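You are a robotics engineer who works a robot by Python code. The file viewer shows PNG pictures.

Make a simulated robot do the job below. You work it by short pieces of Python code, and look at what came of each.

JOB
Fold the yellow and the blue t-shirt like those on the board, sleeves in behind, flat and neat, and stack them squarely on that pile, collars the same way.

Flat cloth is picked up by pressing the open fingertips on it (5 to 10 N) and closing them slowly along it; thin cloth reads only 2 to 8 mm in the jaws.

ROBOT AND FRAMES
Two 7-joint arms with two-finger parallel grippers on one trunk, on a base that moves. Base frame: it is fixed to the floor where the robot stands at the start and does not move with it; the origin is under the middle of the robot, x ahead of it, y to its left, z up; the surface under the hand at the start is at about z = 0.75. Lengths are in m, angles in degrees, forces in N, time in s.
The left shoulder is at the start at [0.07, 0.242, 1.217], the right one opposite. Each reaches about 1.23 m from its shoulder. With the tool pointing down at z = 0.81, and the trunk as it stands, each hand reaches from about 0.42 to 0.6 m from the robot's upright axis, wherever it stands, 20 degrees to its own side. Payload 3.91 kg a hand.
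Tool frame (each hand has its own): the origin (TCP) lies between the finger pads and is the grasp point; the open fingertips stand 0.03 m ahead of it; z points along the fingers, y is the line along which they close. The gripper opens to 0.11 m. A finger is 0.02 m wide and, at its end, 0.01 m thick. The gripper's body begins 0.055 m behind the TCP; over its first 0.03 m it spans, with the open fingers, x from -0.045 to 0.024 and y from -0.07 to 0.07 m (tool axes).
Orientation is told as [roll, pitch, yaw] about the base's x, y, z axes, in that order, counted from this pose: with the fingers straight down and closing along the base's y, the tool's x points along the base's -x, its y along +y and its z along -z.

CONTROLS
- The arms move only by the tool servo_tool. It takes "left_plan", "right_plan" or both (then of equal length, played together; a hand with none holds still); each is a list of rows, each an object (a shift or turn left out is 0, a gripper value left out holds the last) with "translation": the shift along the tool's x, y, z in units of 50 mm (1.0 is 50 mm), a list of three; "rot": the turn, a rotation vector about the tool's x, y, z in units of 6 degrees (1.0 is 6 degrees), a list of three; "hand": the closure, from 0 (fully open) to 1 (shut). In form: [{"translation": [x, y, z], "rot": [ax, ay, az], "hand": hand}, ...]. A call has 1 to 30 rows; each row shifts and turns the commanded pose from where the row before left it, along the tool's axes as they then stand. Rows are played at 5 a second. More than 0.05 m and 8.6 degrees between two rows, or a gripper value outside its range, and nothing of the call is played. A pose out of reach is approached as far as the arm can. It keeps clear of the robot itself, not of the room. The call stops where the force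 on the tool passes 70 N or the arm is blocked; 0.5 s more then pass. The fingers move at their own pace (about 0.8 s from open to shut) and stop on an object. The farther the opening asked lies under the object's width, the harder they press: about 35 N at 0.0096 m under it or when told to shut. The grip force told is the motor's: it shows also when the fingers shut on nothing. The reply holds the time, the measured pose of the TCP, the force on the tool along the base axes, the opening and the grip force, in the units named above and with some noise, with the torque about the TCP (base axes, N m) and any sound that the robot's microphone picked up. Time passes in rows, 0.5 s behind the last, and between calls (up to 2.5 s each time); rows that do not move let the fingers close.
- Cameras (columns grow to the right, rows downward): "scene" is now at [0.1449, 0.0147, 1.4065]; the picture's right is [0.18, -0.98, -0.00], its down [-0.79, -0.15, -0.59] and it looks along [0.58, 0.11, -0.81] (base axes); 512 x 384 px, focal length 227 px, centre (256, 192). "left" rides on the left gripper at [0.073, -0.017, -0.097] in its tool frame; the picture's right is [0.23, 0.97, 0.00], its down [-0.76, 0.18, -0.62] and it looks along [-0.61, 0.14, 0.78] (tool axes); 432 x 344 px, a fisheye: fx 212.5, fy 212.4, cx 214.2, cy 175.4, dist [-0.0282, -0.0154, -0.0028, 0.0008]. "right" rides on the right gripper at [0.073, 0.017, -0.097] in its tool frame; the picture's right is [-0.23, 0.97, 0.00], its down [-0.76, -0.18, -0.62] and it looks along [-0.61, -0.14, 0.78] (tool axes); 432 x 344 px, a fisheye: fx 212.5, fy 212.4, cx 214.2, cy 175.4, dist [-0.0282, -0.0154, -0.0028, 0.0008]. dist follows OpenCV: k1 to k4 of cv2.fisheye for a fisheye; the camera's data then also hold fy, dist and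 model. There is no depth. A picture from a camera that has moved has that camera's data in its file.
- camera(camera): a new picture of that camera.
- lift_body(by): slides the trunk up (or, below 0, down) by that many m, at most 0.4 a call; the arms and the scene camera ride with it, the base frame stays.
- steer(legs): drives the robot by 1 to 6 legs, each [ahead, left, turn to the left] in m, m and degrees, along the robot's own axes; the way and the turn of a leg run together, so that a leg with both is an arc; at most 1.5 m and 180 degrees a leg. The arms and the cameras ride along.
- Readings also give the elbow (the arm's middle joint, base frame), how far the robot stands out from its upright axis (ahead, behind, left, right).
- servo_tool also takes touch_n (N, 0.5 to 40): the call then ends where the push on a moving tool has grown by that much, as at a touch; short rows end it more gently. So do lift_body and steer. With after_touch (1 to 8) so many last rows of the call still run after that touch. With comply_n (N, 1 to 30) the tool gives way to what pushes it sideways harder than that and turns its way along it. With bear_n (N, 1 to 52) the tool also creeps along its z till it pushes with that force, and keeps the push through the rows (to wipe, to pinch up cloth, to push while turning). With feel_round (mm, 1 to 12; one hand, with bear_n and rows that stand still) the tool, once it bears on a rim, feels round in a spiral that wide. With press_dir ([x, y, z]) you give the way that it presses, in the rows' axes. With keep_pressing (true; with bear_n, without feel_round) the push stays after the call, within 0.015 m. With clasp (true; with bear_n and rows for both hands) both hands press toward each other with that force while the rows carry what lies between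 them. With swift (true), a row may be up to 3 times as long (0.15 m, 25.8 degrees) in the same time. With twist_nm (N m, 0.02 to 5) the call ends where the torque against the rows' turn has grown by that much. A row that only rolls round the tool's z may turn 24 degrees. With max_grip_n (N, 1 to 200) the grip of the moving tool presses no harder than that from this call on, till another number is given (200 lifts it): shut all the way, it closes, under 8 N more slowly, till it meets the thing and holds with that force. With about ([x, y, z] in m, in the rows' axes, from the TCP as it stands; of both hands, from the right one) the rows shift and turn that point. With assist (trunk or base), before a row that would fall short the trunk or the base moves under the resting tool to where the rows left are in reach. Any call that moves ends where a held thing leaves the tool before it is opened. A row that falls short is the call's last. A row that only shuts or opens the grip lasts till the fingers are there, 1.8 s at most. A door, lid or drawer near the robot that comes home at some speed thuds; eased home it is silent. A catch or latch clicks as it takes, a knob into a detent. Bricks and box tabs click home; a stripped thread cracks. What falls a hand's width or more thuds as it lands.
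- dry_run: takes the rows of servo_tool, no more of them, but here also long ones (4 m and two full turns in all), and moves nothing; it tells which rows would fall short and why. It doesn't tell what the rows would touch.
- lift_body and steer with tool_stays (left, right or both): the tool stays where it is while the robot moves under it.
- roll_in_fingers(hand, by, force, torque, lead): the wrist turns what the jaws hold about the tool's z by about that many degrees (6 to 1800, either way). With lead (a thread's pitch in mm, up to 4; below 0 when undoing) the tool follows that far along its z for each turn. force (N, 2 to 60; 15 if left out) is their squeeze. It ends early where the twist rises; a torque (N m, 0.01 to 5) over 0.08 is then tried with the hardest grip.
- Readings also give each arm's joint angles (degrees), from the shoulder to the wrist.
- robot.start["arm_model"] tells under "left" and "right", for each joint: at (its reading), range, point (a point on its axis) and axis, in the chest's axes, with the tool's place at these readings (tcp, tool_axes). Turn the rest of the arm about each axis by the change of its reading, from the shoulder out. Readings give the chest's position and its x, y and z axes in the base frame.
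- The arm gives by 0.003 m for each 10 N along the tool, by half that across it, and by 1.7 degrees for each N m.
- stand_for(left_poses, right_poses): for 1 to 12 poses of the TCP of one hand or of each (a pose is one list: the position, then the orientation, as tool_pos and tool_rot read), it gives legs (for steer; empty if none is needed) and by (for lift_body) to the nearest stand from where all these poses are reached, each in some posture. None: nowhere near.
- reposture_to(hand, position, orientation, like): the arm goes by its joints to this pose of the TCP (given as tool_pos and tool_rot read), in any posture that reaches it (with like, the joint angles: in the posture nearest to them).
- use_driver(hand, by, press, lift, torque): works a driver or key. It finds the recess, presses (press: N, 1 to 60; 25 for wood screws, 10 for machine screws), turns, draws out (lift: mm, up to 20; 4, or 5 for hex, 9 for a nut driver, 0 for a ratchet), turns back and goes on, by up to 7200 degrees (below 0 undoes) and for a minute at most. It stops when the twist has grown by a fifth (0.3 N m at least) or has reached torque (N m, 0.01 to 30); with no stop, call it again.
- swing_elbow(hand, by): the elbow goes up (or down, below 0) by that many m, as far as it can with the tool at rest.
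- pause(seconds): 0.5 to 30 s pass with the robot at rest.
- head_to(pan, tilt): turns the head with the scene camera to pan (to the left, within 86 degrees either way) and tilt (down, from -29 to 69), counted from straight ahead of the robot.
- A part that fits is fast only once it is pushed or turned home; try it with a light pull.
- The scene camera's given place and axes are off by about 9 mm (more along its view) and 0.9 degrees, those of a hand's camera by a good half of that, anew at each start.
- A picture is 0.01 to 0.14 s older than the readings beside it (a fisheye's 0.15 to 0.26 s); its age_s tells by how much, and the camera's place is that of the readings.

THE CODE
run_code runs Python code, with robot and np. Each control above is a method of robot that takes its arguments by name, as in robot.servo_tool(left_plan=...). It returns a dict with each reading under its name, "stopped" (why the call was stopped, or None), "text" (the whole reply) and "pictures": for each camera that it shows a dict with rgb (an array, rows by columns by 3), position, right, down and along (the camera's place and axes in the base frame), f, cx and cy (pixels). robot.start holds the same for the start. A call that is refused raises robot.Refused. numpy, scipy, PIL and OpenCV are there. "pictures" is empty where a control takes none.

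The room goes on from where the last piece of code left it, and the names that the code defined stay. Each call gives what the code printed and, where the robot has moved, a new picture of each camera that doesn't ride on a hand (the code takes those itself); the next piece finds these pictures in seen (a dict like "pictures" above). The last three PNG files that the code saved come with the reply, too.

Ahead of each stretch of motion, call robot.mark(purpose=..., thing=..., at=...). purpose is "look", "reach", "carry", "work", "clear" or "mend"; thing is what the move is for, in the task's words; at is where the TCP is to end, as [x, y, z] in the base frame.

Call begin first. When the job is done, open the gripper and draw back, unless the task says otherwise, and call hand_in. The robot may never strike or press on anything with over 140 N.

Request:
begin()

```text
The code runs in /workdir/runs/start0.
time_s: 0.0
left_tool_pos: [0.9081, 0.2425, 1.0403]
left_tool_rot: [0.1, 0.0, 0.0]
left_force: [0.0, 0.0, 0.0]
left_ft_torque: [0.0, 0.0, 0.0]
left_grip_width: 0.1099
left_finger_force: 0.0
left_joint angles: [64.6, 30.5, -44.9, 83.6, 61.5, -115.8, 37.4]
left_elbow: [0.514, 0.495, 1.035]
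right_tool_pos: [0.6246, -0.145, 1.0384]
right_tool_rot: [0.0, 0.0, 0.0]
right_force: [0.0, 0.0, 0.0]
right_ft_torque: [0.0, 0.0, 0.0]
right_grip_width: 0.1099
right_finger_force: 0.1
right_joint angles: [77.1, 46.7, -72.8, 124.5, -93.5, 101.2, -103.9]
right_elbow: [0.459, -0.612, 1.139]
trunk travel left (down, up): [-0.662, 0.278]
robot x, y, heading: [-0.0002, 0.0016, 0.2]
stands out: [0.98, 0.27, 0.6, 0.7]
chest position: [0.0127, -0.0004, 1.2163]
chest axes: [[0.9999, 0.0, -0.0104], [0.0, 1.0, 0.0003], [0.0104, -0.0003, 0.9999]]
head pan, tilt: [10.6, 53.1]
at 0 s; pictures: scene
```

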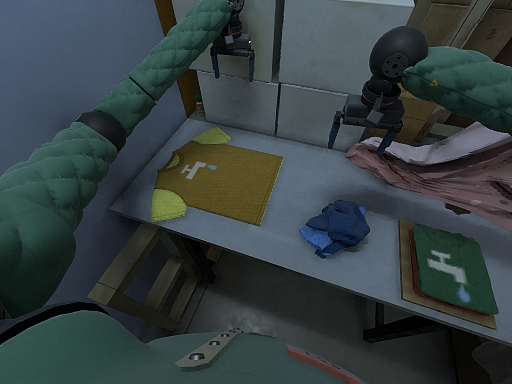

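```python
from PIL import Image
import cv2, json
print(robot.start.keys())
for k,v in robot.start.items():
    if k not in ('pictures','text'): print(k, v)
def save(p,name,s=2):
    im=Image.fromarray(np.asarray(p['rgb']).astype(np.uint8))
    im=im.resize((im.width*s,im.height*s),Image.LANCZOS); im.save(name)
P={}
for c in ['scene','left','right']:
    r=robot.camera(camera=c)
    P[c]=r['pictures'][c]
    print(c,{k:v for k,v in P[c].items() if k!='rgb'})
    save(P[c],c+'.png',3 if c=='scene' else 2)
```

```text
dict_keys(['stopped', 'text', 'time_s', 'left_tool_pos', 'left_tool_rot', 'left_force', 'left_ft_torque', 'left_grip_width', 'left_finger_force', 'left_joint angles', 'left_elbow', 'right_tool_pos', 'right_tool_rot', 'right_force', 'right_ft_torque', 'right_grip_width', 'right_finger_force', 'right_joint angles', 'right_elbow', 'trunk travel left (down, up)', 'robot x, y, heading', 'stands out', 'chest position', 'chest axes', 'head pan, tilt', 'pictures', 'arm_model'])
stopped None
time_s 0.0
left_tool_pos [0.9081, 0.2425, 1.0403]
left_tool_rot [0.1, 0.0, 0.0]
left_force [0.0, 0.0, 0.0]
left_ft_torque [0.0, 0.0, 0.0]
left_grip_width 0.1099
left_finger_force 0.0
left_joint angles [64.6, 30.5, -44.9, 83.6, 61.5, -115.8, 37.4]
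left_elbow [0.514, 0.495, 1.035]
right_tool_pos [0.6246, -0.145, 1.0384]
right_tool_rot [0.0, 0.0, 0.0]
right_force [0.0, 0.0, 0.0]
right_ft_torque [0.0, 0.0, 0.0]
right_grip_width 0.1099
right_finger_force 0.1
right_joint angles [77.1, 46.7, -72.8, 124.5, -93.5, 101.2, -103.9]
right_elbow [0.459, -0.612, 1.139]
trunk travel left (down, up) [-0.662, 0.278]
robot x, y, heading [-0.0002, 0.0016, 0.2]
stands out [0.98, 0.27, 0.6, 0.7]
chest position [0.0127, -0.0004, 1.2163]
chest axes [[0.9999, 0.0, -0.0104], [0.0, 1.0, 0.0003], [0.0104, -0.0003, 0.9999]]
head pan, tilt [10.6, 53.1]
arm_model {'left': {'at': [64.61, 30.51, -44.89, 83.56, 61.48, -115.8, 37.38], 'range': [[-66.0, 170.0], [-23.0, 147.0], [-147.0, 147.0], [2.0, 144.0], [-164.0, 164.0], [-115.0, 115.0], [-172.0, 172.0]], 'point': [[0.0573, 0.1562, 0.0013], [0.0573, 0.2429, 0.0013], [0.1842, 0.3252, -0.0573], [0.5034, 0.4948, -0.1758], [0.6424, 0.4287, -0.1194], [0.8821, 0.2429, 0.0332], [0.8833, 0.243, -0.0218]], 'axis': [[0.0, -1.0, 0.0003], [0.4193, 0.0003, 0.9079], [-0.7822, -0.5076, 0.3614], [0.0306, -0.6106, -0.7914], [-0.7061, 0.5472, -0.4495], [-0.607, -0.7946, -0.0138], [-0.0211, -0.0012, 0.9998]], 'slides': [False, False, False, False, False, False, False], 'tcp': [0.8861, 0.2432, -0.1568], 'tool_axes': [[-0.9998, 0.0, -0.0211], [0.0, 1.0, 0.0012], [0.0211, 0.0012, -0.9998]]}, 'right': {'at': [77.08, 46.69, -72.75, 124.53, -93.51, 101.2, -103.92], 'range': [[-66.0, 170.0], [-23.0, 147.0], [-147.0, 147.0], [2.0, 144.0], [-164.0, 164.0], [-115.0, 115.0], [-172.0, 172.0]], 'point': [[0.0573, -0.1555, 0.0014], [0.0573, -0.2421, 0.0014], [0.166, -0.3602, -0.0223], [0.4473, -0.6114, -0.0724], [0.5204, -0.4677, -0.0421], [0.5989, -0.1445, 0.0256], [0.6001, -0.1445, -0.0294]], 'axis': [[0.0, -1.0, 0.0003], [-0.2134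, -0.0003, -0.977], [0.6702, -0.7277, -0.1462], [-0.007, -0.2031, 0.9791], [0.2315, 0.9522, 0.1992], [-0.9706, 0.2401, -0.0196], [0.0202, 0.0002, -0.9998]], 'slides': [False, False, False, False, False, False, False], 'tcp': [0.6028, -0.1444, -0.1644], 'tool_axes': [[-0.9998, -0.0005, -0.0202], [-0.0005, 1.0, 0.0002], [0.0202, 0.0002, -0.9998]]}}
scene {'position': array([0.1449, 0.0147, 1.4065]), 'right': array([ 0.1846, -0.9828, -0.0022]), 'down': array([-0.7925, -0.1475, -0.5917]), 'along': array([ 0.5812,  0.111 , -0.8061]), 'f': 227.0, 'cx': 256.0, 'cy': 192.0, 'age_s': 0.104}
left {'position': array([0.8351, 0.2251, 1.1378]), 'right': array([-0.226 ,  0.9741,  0.0027]), 'down': array([0.7617, 0.175 , 0.6239]), 'along': array([ 0.6073,  0.143 , -0.7816]), 'f': 212.5, 'cx': 214.2, 'cy': 175.4, 'fy': 212.4, 'dist': array([-0.0282, -0.0154, -0.0028,  0.0008]), 'model': 'fisheye', 'age_s': 0.173}
right {'position': array([ 0.5511, -0.1288,  1.1352]), 'right': array([0.2279, 0.9737, 0.0015]), 'down': array([ 0.7619, -0.1793,  0.6224]), 'along': array([ 0.6063, -0.1407, -0.7827]), 'f': 212.5, 'cx': 214.2, 'cy': 175.4, 'fy': 212.4, 'dist': array([-0.0282, -0.0154, -0.0028,  0.0008]), 'model': 'fisheye', 'age_s': 0.203}
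at 0 s; pictures: scene.png, left.png, right.png
```

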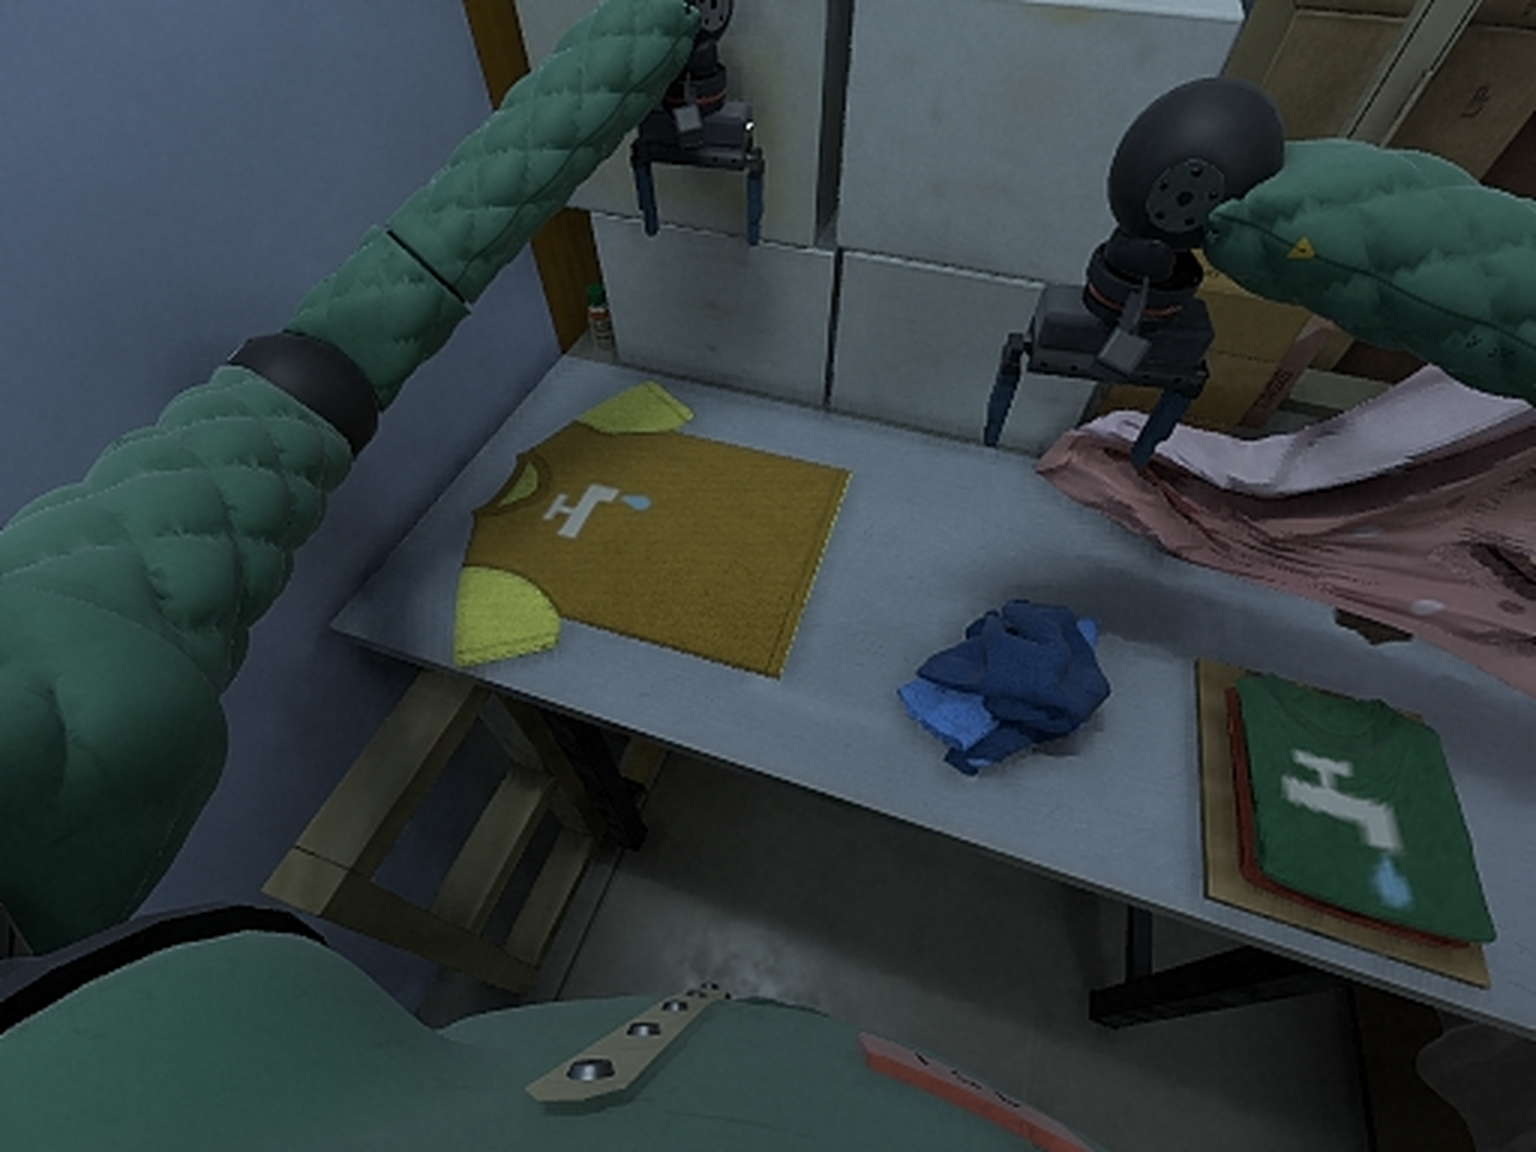

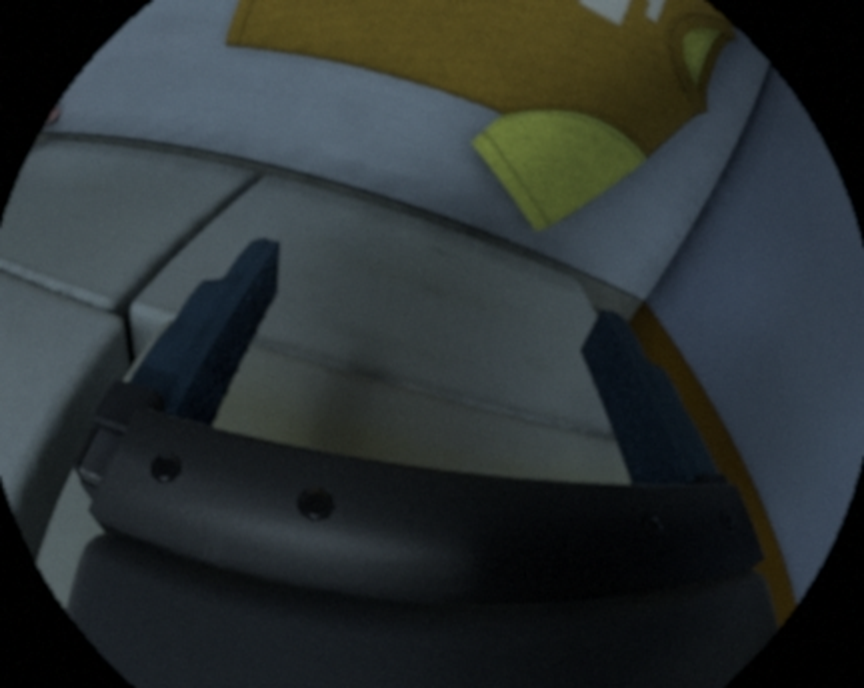

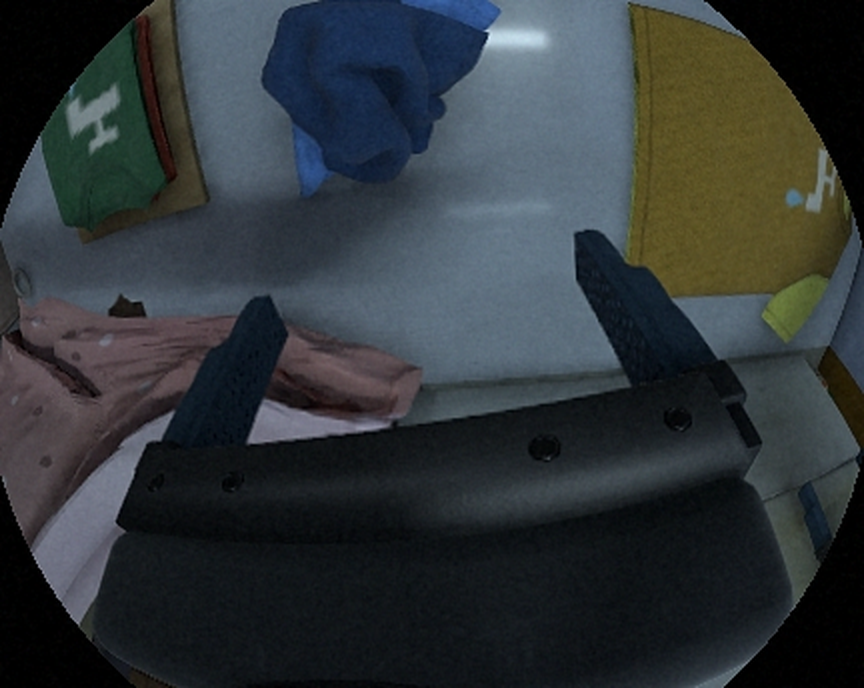

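```python
def proj(p,X):
    X=np.asarray(X,float); d=X-np.asarray(p['position'])
    x=d@np.asarray(p['right']); y=d@np.asarray(p['down']); z=d@np.asarray(p['along'])
    if p.get('model')=='fisheye':
        r=np.hypot(x,y)+1e-12; th=np.arctan2(r,z); k=p['dist']
        thd=th*(1+k[0]*th**2+k[1]*th**4+k[2]*th**6+k[3]*th**8)
        u=p['f']*thd*x/r+p['cx']; v=p['fy']*thd*y/r+p['cy']
        bad=th>1.35
    else:
        u=p['f']*x/z+p['cx']; v=p['f']*y/z+p['cy']; bad=z<=0.01
    u=np.where(bad,-1e4,u); v=np.where(bad,-1e4,v)
    return np.stack([u,v],-1)
def ray(p,u,v):
    if p.get('model')=='fisheye':
        a=(u-p['cx'])/p['f']; b=(v-p['cy'])/p['fy']; thd=np.hypot(a,b)+1e-12; th=thd; k=p['dist']
        for _ in range(30):
            th=thd/(1+k[0]*th**2+k[1]*th**4+k[2]*th**6+k[3]*th**8)
        d=np.array([np.sin(th)*a/thd,np.sin(th)*b/thd,np.cos(th)])
    else:
        d=np.array([(u-p['cx'])/p['f'],(v-p['cy'])/p['f'],1.])
    w=d[0]*np.asarray(p['right'])+d[1]*np.asarray(p['down'])+d[2]*np.asarray(p['along'])
    return w/np.linalg.norm(w)
def hit(p,u,v,z=0.75):
    w=ray(p,u,v); o=np.asarray(p['position']); return o+w*(z-o[2])/w[2]
def tri(obs):
    A=np.zeros((3,3)); b=np.zeros(3)
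    for p,u,v in obs:
        w=ray(p,u,v); M=np.eye(3)-np.outer(w,w); A+=M; b+=M@np.asarray(p['position'])
    X=np.linalg.solve(A,b)
    return X,[np.round(proj(p,X)-[u,v],1) for p,u,v in obs]
def top(p,name,xr=(0.25,1.15),yr=(-0.8,0.9),z=0.75,res=0.0012,gain=1.6,grid=0.1,marks=()):
    xs=np.arange(xr[1],xr[0],-res); ys=np.arange(yr[1],yr[0],-res)
    Y,X=np.meshgrid(ys,xs); uv=proj(p,np.stack([X,Y,np.full_like(X,z)],-1)).astype(np.float32)
    im=cv2.remap(np.asarray(p['rgb']).astype(np.uint8),uv[...,0],uv[...,1],cv2.INTER_CUBIC)
    im=np.clip(im.astype(float)*gain,0,255).astype(np.uint8); im=np.ascontiguousarray(im)
    if grid:
        ov=im.copy()
        for x in np.arange(np.ceil(xr[0]/grid)*grid,xr[1],grid):
            r=int(round((xr[1]-x)/res)); cv2.line(ov,(0,r),(im.shape[1],r),(255,255,255),1)
        for y in np.arange(np.ceil(yr[0]/grid)*grid,yr[1],grid):
            c=int(round((yr[1]-y)/res)); cv2.line(ov,(c,0),(c,im.shape[0]),(255,255,255),1)
        im=cv2.addWeighted(ov,0.3,im,0.7,0)
        for x in np.arange(np.ceil(xr[0]/grid)*grid,xr[1],grid):
            r=int(round((xr[1]-x)/res)); cv2.putText(im,'%.2f'%x,(2,r-2),0,0.45,(255,255,0),1)
        for y in np.arange(np.ceil(yr[0]/grid)*grid,yr[1],grid):
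            c=int(round((yr[1]-y)/res)); cv2.putText(im,'%.2f'%y,(c+2,14),0,0.45,(255,255,0),1)
    for m in marks:
        cv2.drawMarker(im,(int(round((yr[1]-m[1])/res)),int(round((xr[1]-m[0])/res))),(255,0,0),cv2.MARKER_CROSS,12,1)
    if name: Image.fromarray(im).save(name)
    return im
def avg(c,n=6):
    ps=[robot.camera(camera=c)['pictures'][c] for _ in range(n)]
    p=dict(ps[-1]); p['rgb']=np.mean([q['rgb'].astype(float) for q in ps],0).round().astype(np.uint8); return p
def crop(p,name,box,s=6,gain=1.6):
    im=np.clip(np.asarray(p['rgb']).astype(float)*gain,0,255).astype(np.uint8)[box[1]:box[3],box[0]:box[2]]
    Image.fromarray(im).resize((im.shape[1]*s,im.shape[0]*s),Image.BICUBIC).save(name)
S0=avg('scene'); R0=avg('right'); L0=avg('left')
top(S0,'t_scene.png'); top(R0,'t_right.png'); top(L0,'t_left.png')
print(robot.camera(camera='scene')['text'])
```

```text
taken
at 0 s; pictures: t_scene.png, t_right.png, t_left.png
```

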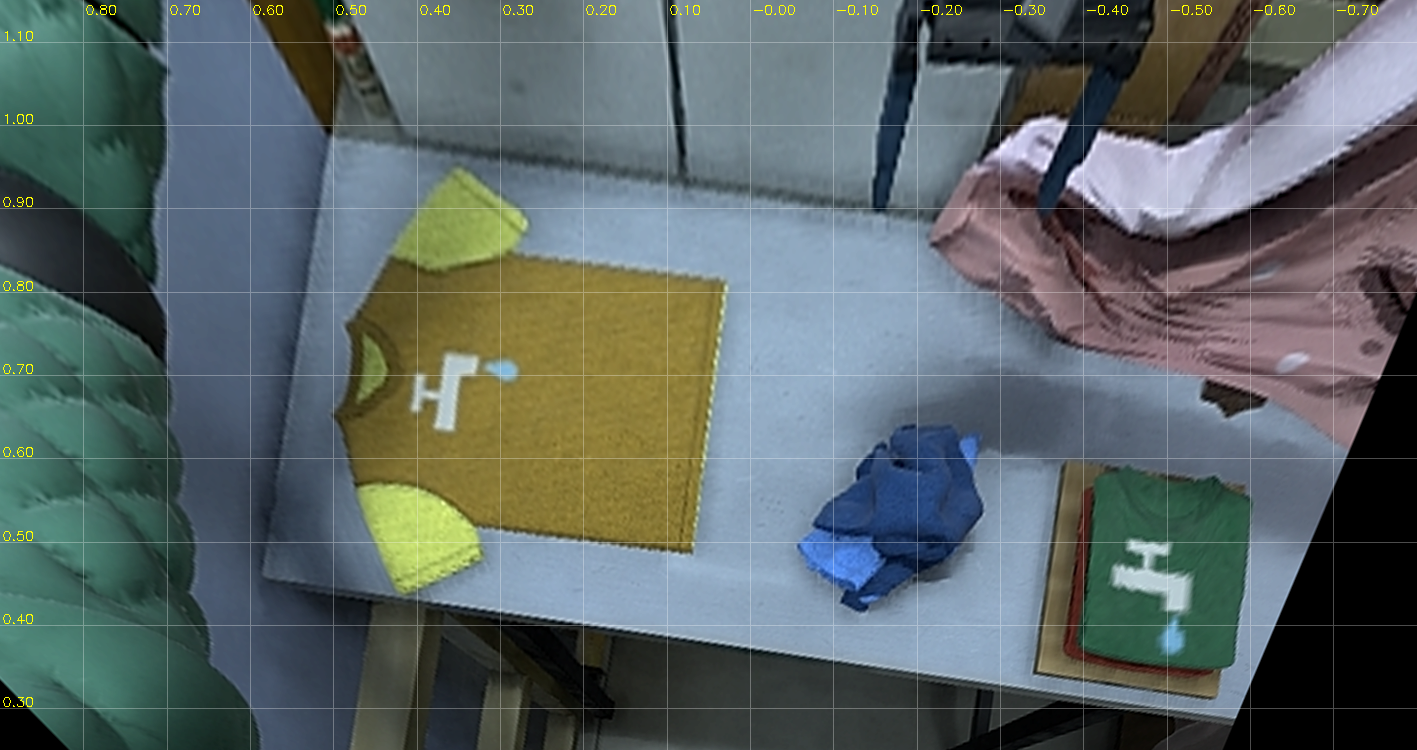

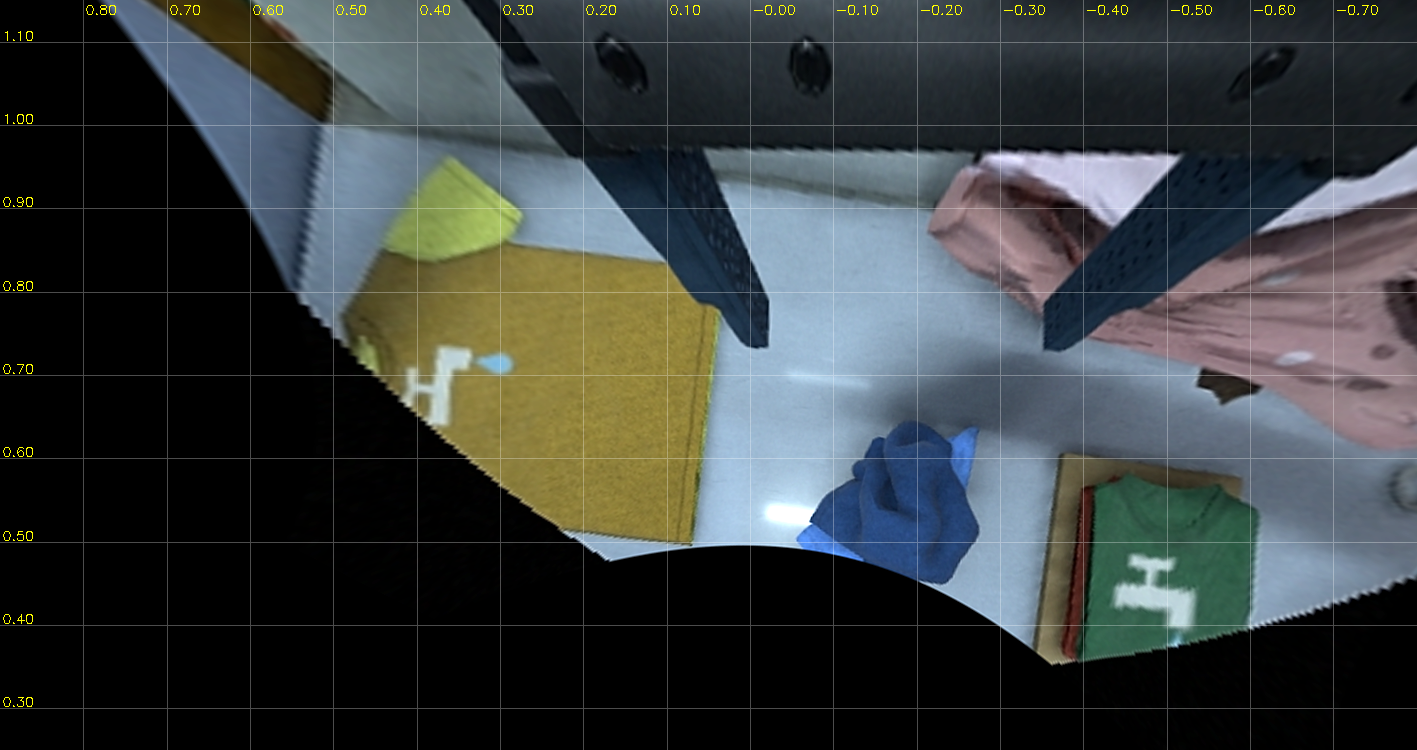

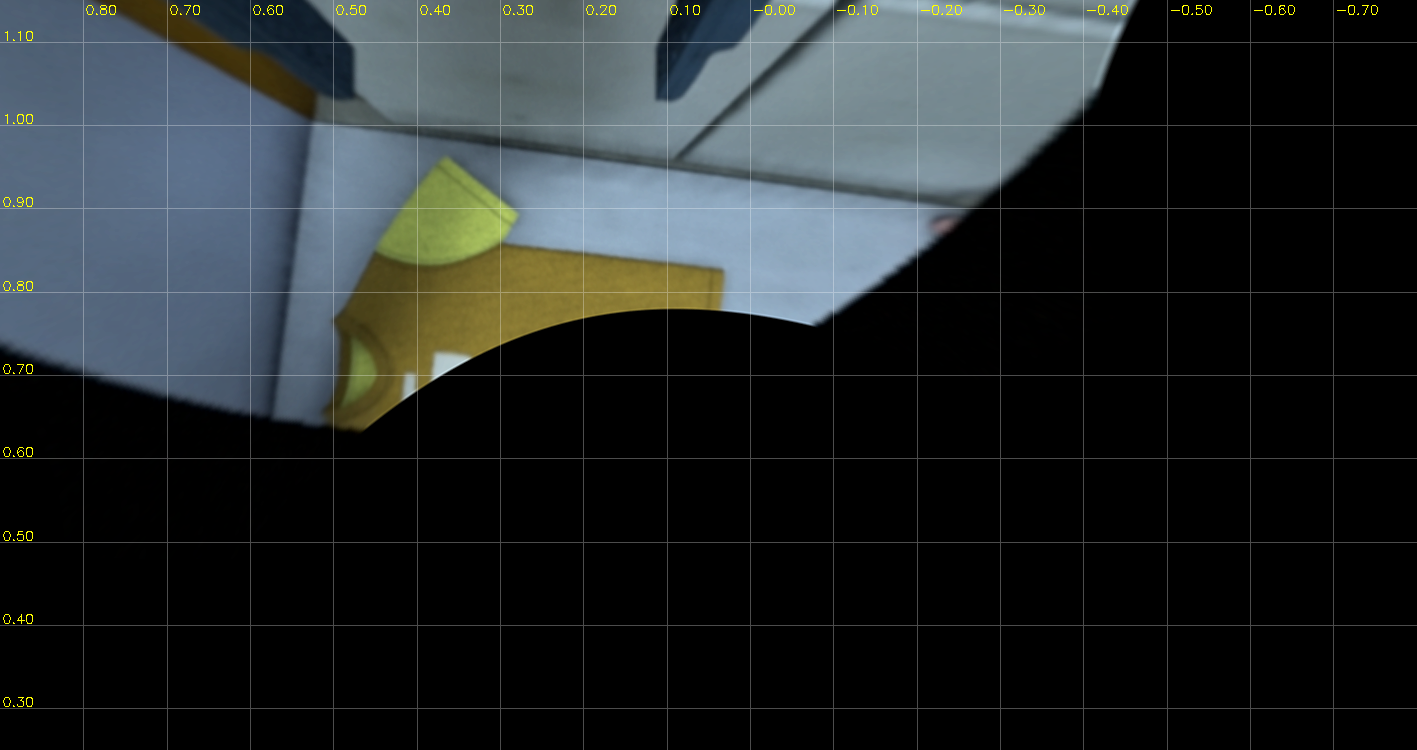

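```python
S0=avg('scene',16); R0=avg('right',16)
crop(S0,'c1.png',(385,205,512,340),8,2.0)
crop(R0,'c2.png',(10,0,270,130),5,1.8)
crop(S0,'c3.png',(140,115,300,240),8,1.8)
```

```text
at 0 s; pictures: c1.png, c2.png, c3.png
```

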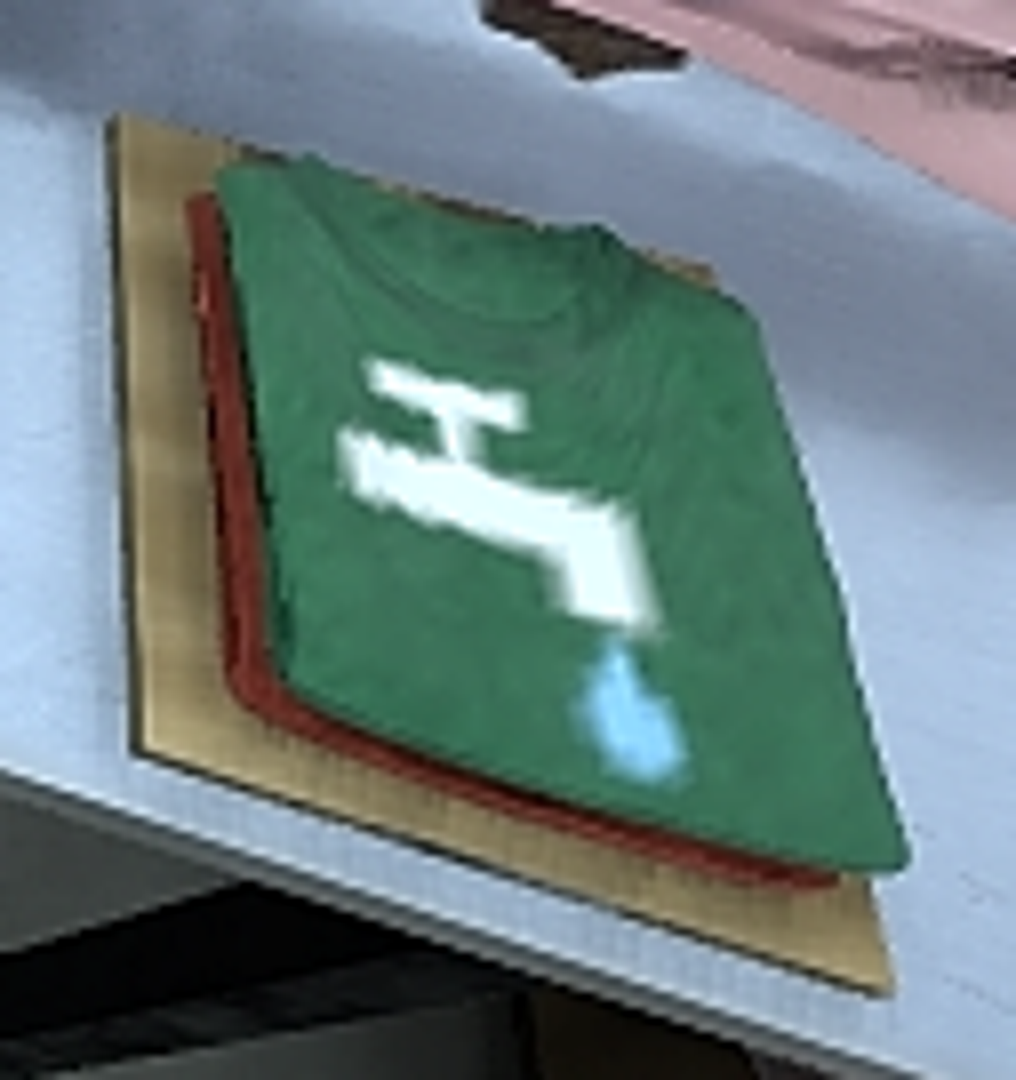

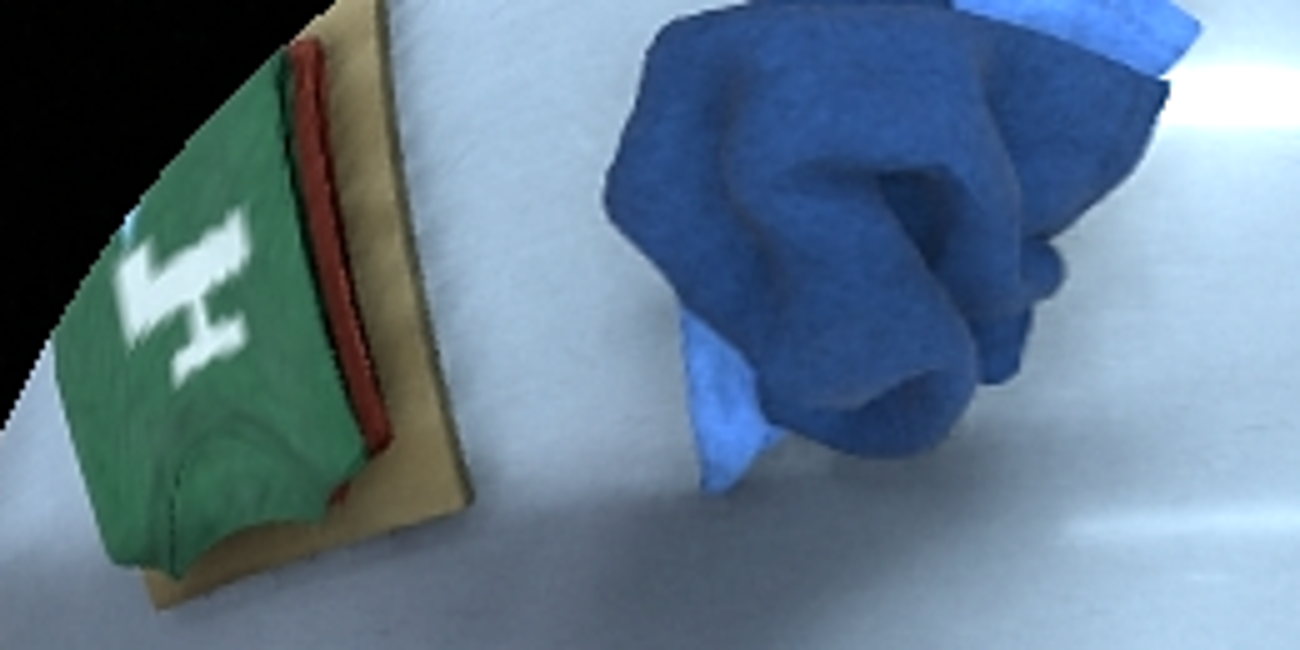

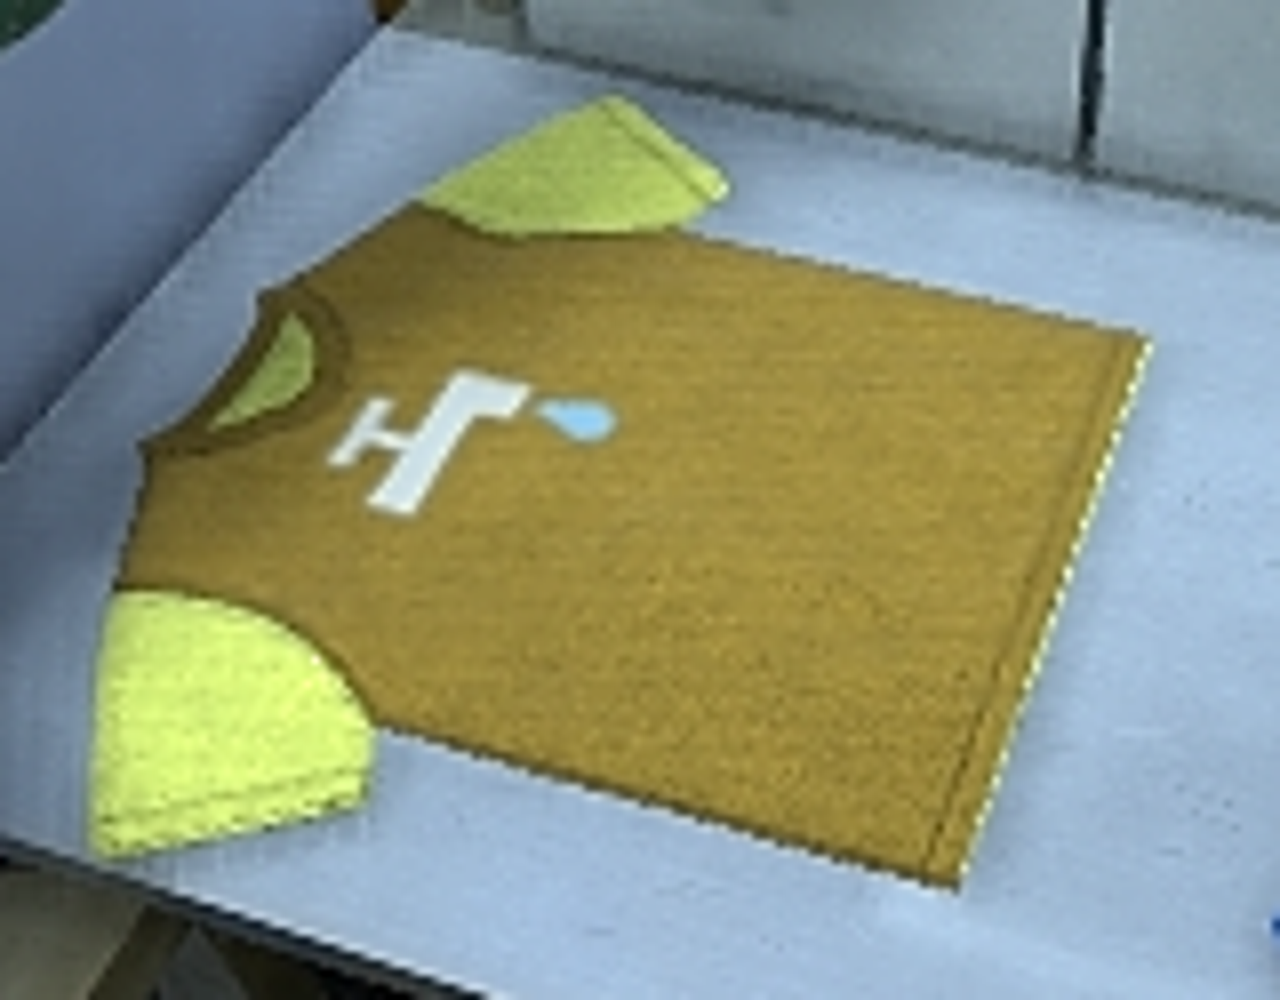

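```python
def c2p(o,s,X,Y): return (o[0]+(X+.5)/s-.5,o[1]+(Y+.5)/s-.5)
c1=lambda X,Y:(S0,*c2p((385,205),8,X,Y)); c2=lambda X,Y:(R0,*c2p((10,0),5,X,Y)); c3=lambda X,Y:(S0,*c2p((140,115),8,X,Y))
for n,a,b in [('handleL',(372,372),(243,325)),('handleR',(522,412),(178,375)),('collarL',(305,155),(325,520)),('collarR',(600,228),(178,578)),('gTL',(218,172),(368,460)),('boardFL',(118,115),(468,495)),('boardFR',(712,268),(158,606)),('redTL',(190,200),(390,440))]:
    X,e=tri([c1(*a),c2(*b)]); print(n,X.round(3),e)
crop(L0,'c1.png',(100,0,400,170),4,2.2)
crop(R0,'c2.png',(300,0,432,190),6,1.8)
```

```text
handleL [ 0.482 -0.432  0.778] [array([-0.4,  0.1]), array([-0.3,  0.3])]
handleR [ 0.48  -0.486  0.771] [array([-0.3,  0.1]), array([-0.3,  0.3])]
collarL [ 0.582 -0.441  0.762] [array([-0.2,  0.1]), array([-0.2,  0.2])]
collarR [ 0.568 -0.544  0.765] [array([ 0.1, -0. ]), array([ 0., -0.])]
gTL [ 0.567 -0.405  0.763] [array([-0.2,  0. ]), array([-0.2,  0.1])]
boardFL [ 0.604 -0.384  0.737] [array([-0.9,  0.1]), array([-1. ,  0.6])]
boardFR [ 0.577 -0.607  0.734] [array([-0.4,  0.2]), array([-0.3,  0.3])]
redTL [ 0.565 -0.404  0.744] [array([-0.1,  0. ]), array([-0.1,  0.1])]
at 0 s; pictures: c1.png, c2.png
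```

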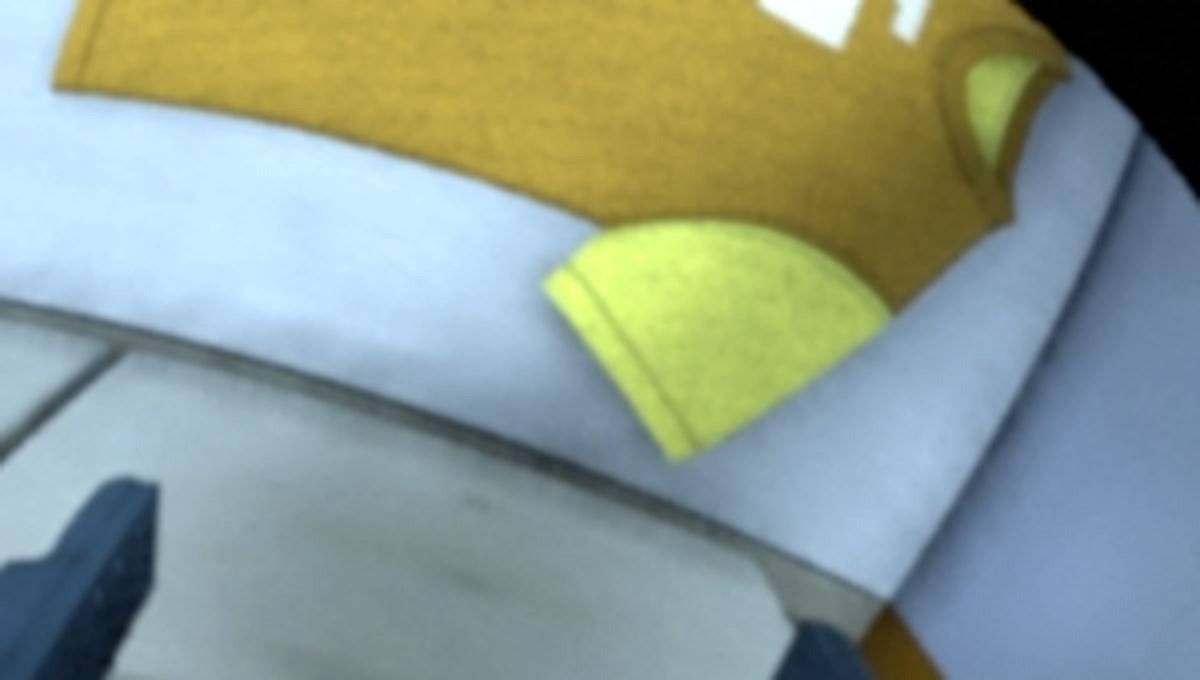

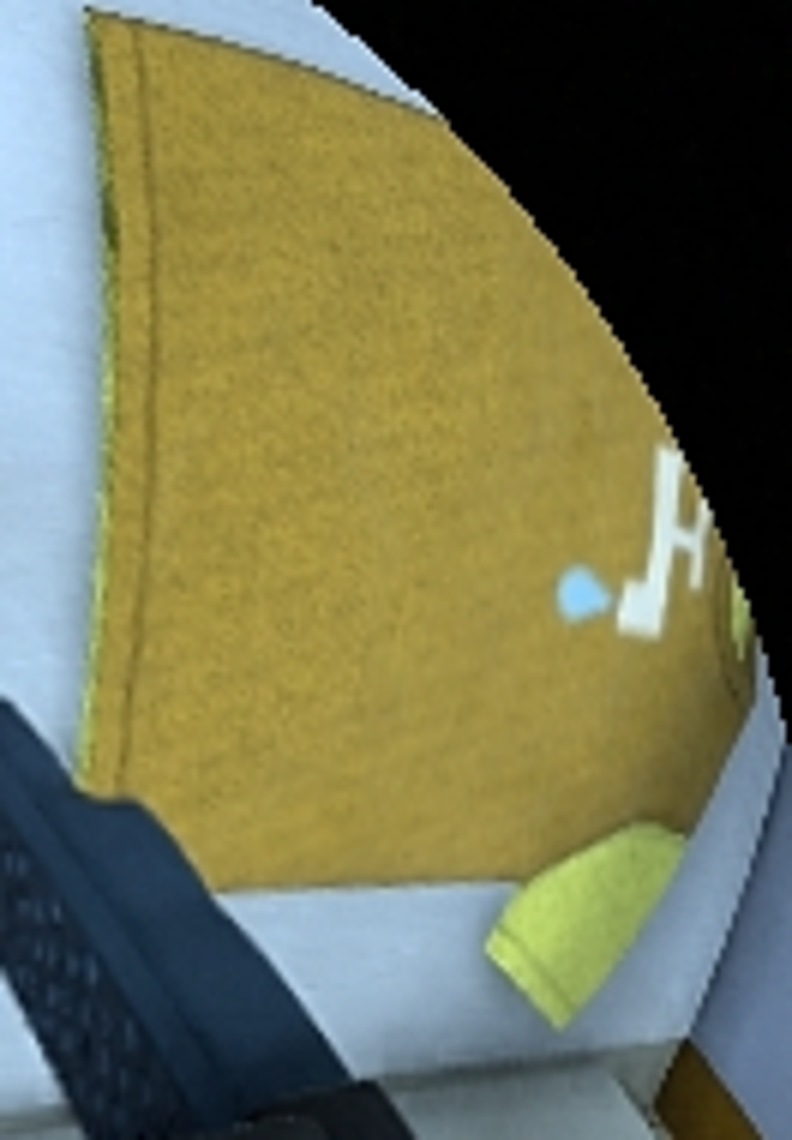

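```python
def gam(p,name,s=3,g=0.6):
    im=(255*(np.asarray(p['rgb'])/255.)**g).astype(np.uint8)
    Image.fromarray(im).resize((im.shape[1]*s,im.shape[0]*s),Image.BICUBIC).save(name)
gam(S0,'s0.png')
robot.mark(purpose='look',thing='the pile on the board and the floor beside the table',at=[0.6246,-0.145,1.0384])
r=robot.head_to(pan=-45,tilt=58); print(r['text'])
S1=avg('scene',10); gam(S1,'s1.png')
print({k:v for k,v in S1.items() if k!='rgb'})
```

```text
time_s: 1.6
left_tool_pos: [0.9083, 0.2426, 1.0405]
left_tool_rot: [0.1, 0.0, 0.0]
left_force: [0.2, 0.1, -0.4]
left_ft_torque: [-0.01, 0.03, 0.0]
left_grip_width: 0.1099
left_finger_force: 0.0
left_joint angles: [64.7, 30.5, -44.9, 83.5, 61.5, -115.9, 37.4]
left_elbow: [0.514, 0.494, 1.036]
right_tool_pos: [0.6248, -0.1453, 1.0385]
right_tool_rot: [0.1, 0.1, 0.0]
right_force: [0.1, -0.2, 0.2]
right_ft_torque: [0.02, 0.02, 0.01]
right_grip_width: 0.1099
right_finger_force: 0.0
right_joint angles: [77.1, 46.7, -72.7, 124.5, -93.4, 101.2, -104.0]
right_elbow: [0.459, -0.612, 1.139]
trunk travel left (down, up): [-0.662, 0.278]
robot x, y, heading: [-0.0002, 0.0016, 0.2]
stands out: [0.98, 0.27, 0.59, 0.7]
chest position: [0.0127, -0.0004, 1.2163]
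chest axes: [[0.9999, 0.0, -0.0104], [0.0, 1.0, 0.0003], [0.0104, -0.0003, 0.9999]]
head pan, tilt: [-45.0, 58.1]
{'position': array([ 0.118 , -0.0539,  1.4   ]), 'right': array([-0.7067, -0.7075,  0.0071]), 'down': array([-0.6059,  0.6   , -0.5223]), 'along': array([ 0.3652, -0.3735, -0.8527]), 'f': 227.0, 'cx': 256.0, 'cy': 192.0, 'age_s': 0.114}
at 2 s; pictures: scene, s0.png, s1.png
```

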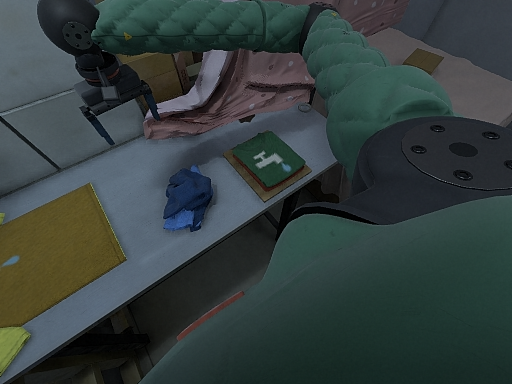

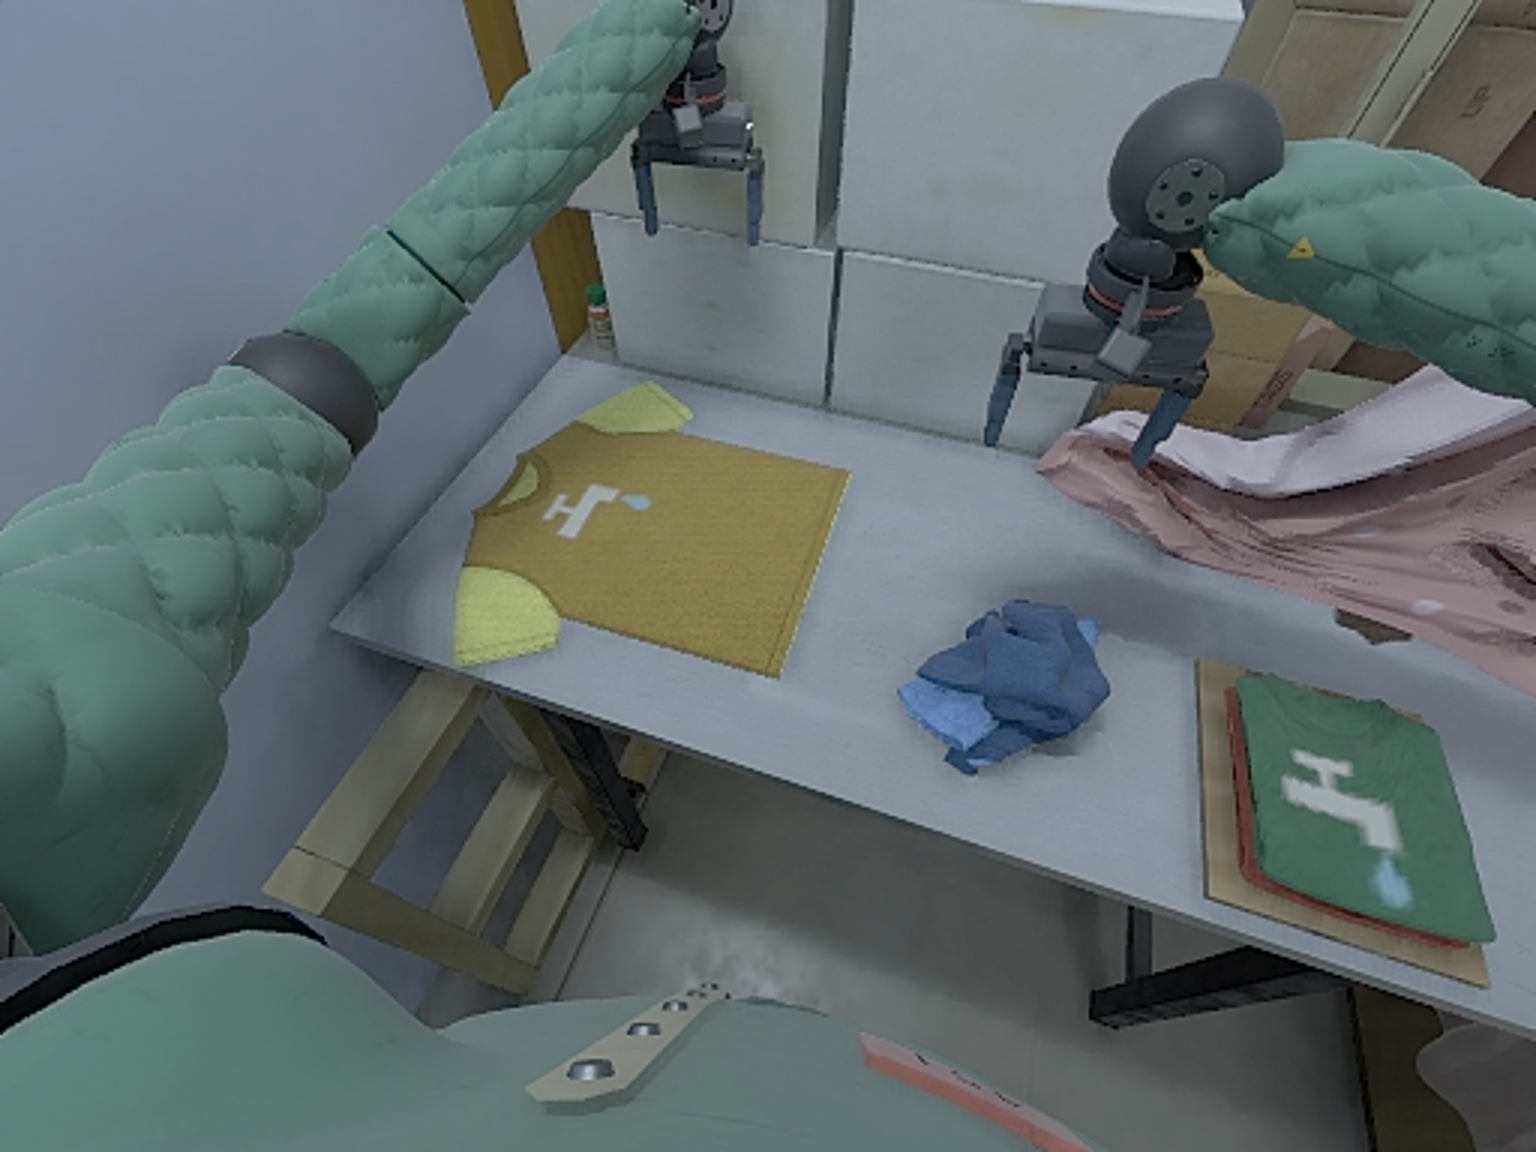

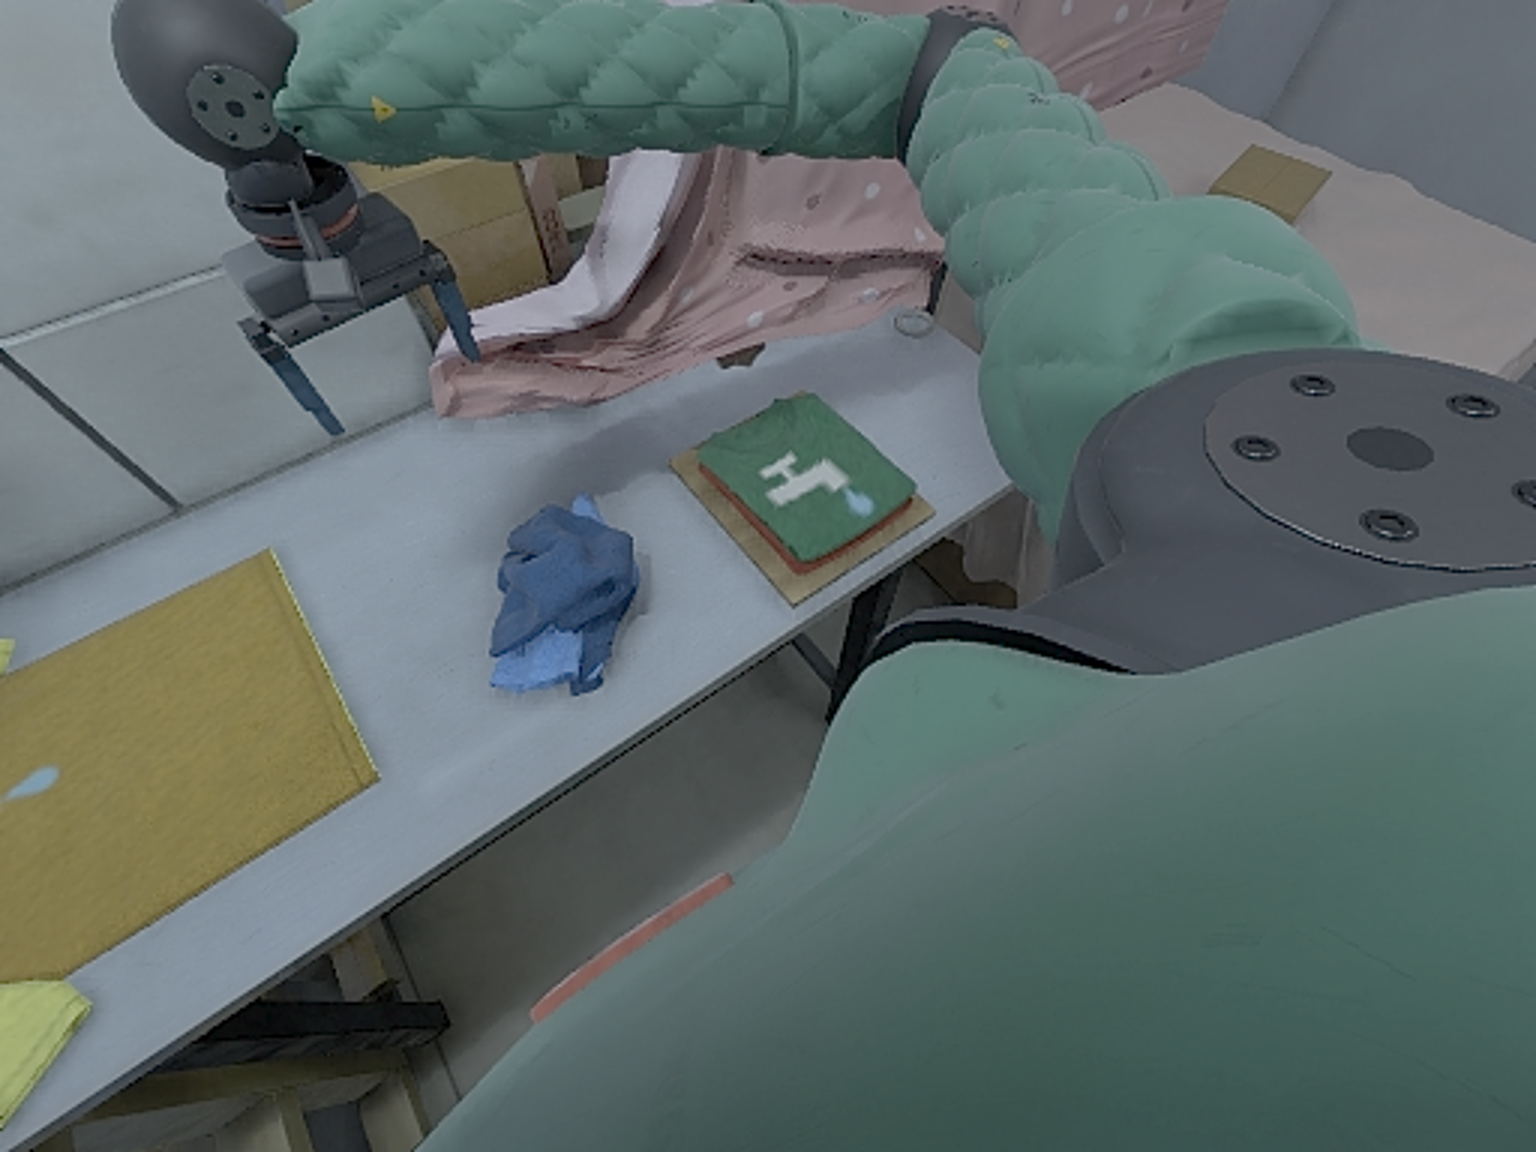

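```python
crop(S1,'c1.png',(150,110,330,245),7,2.0)
crop(S1,'c2.png',(0,90,170,380),4,2.0)
crop(S0,'c3.png',(200,40,410,170),6,2.0)
```

```text
at 2 s; pictures: c1.png, c2.png, c3.png
```

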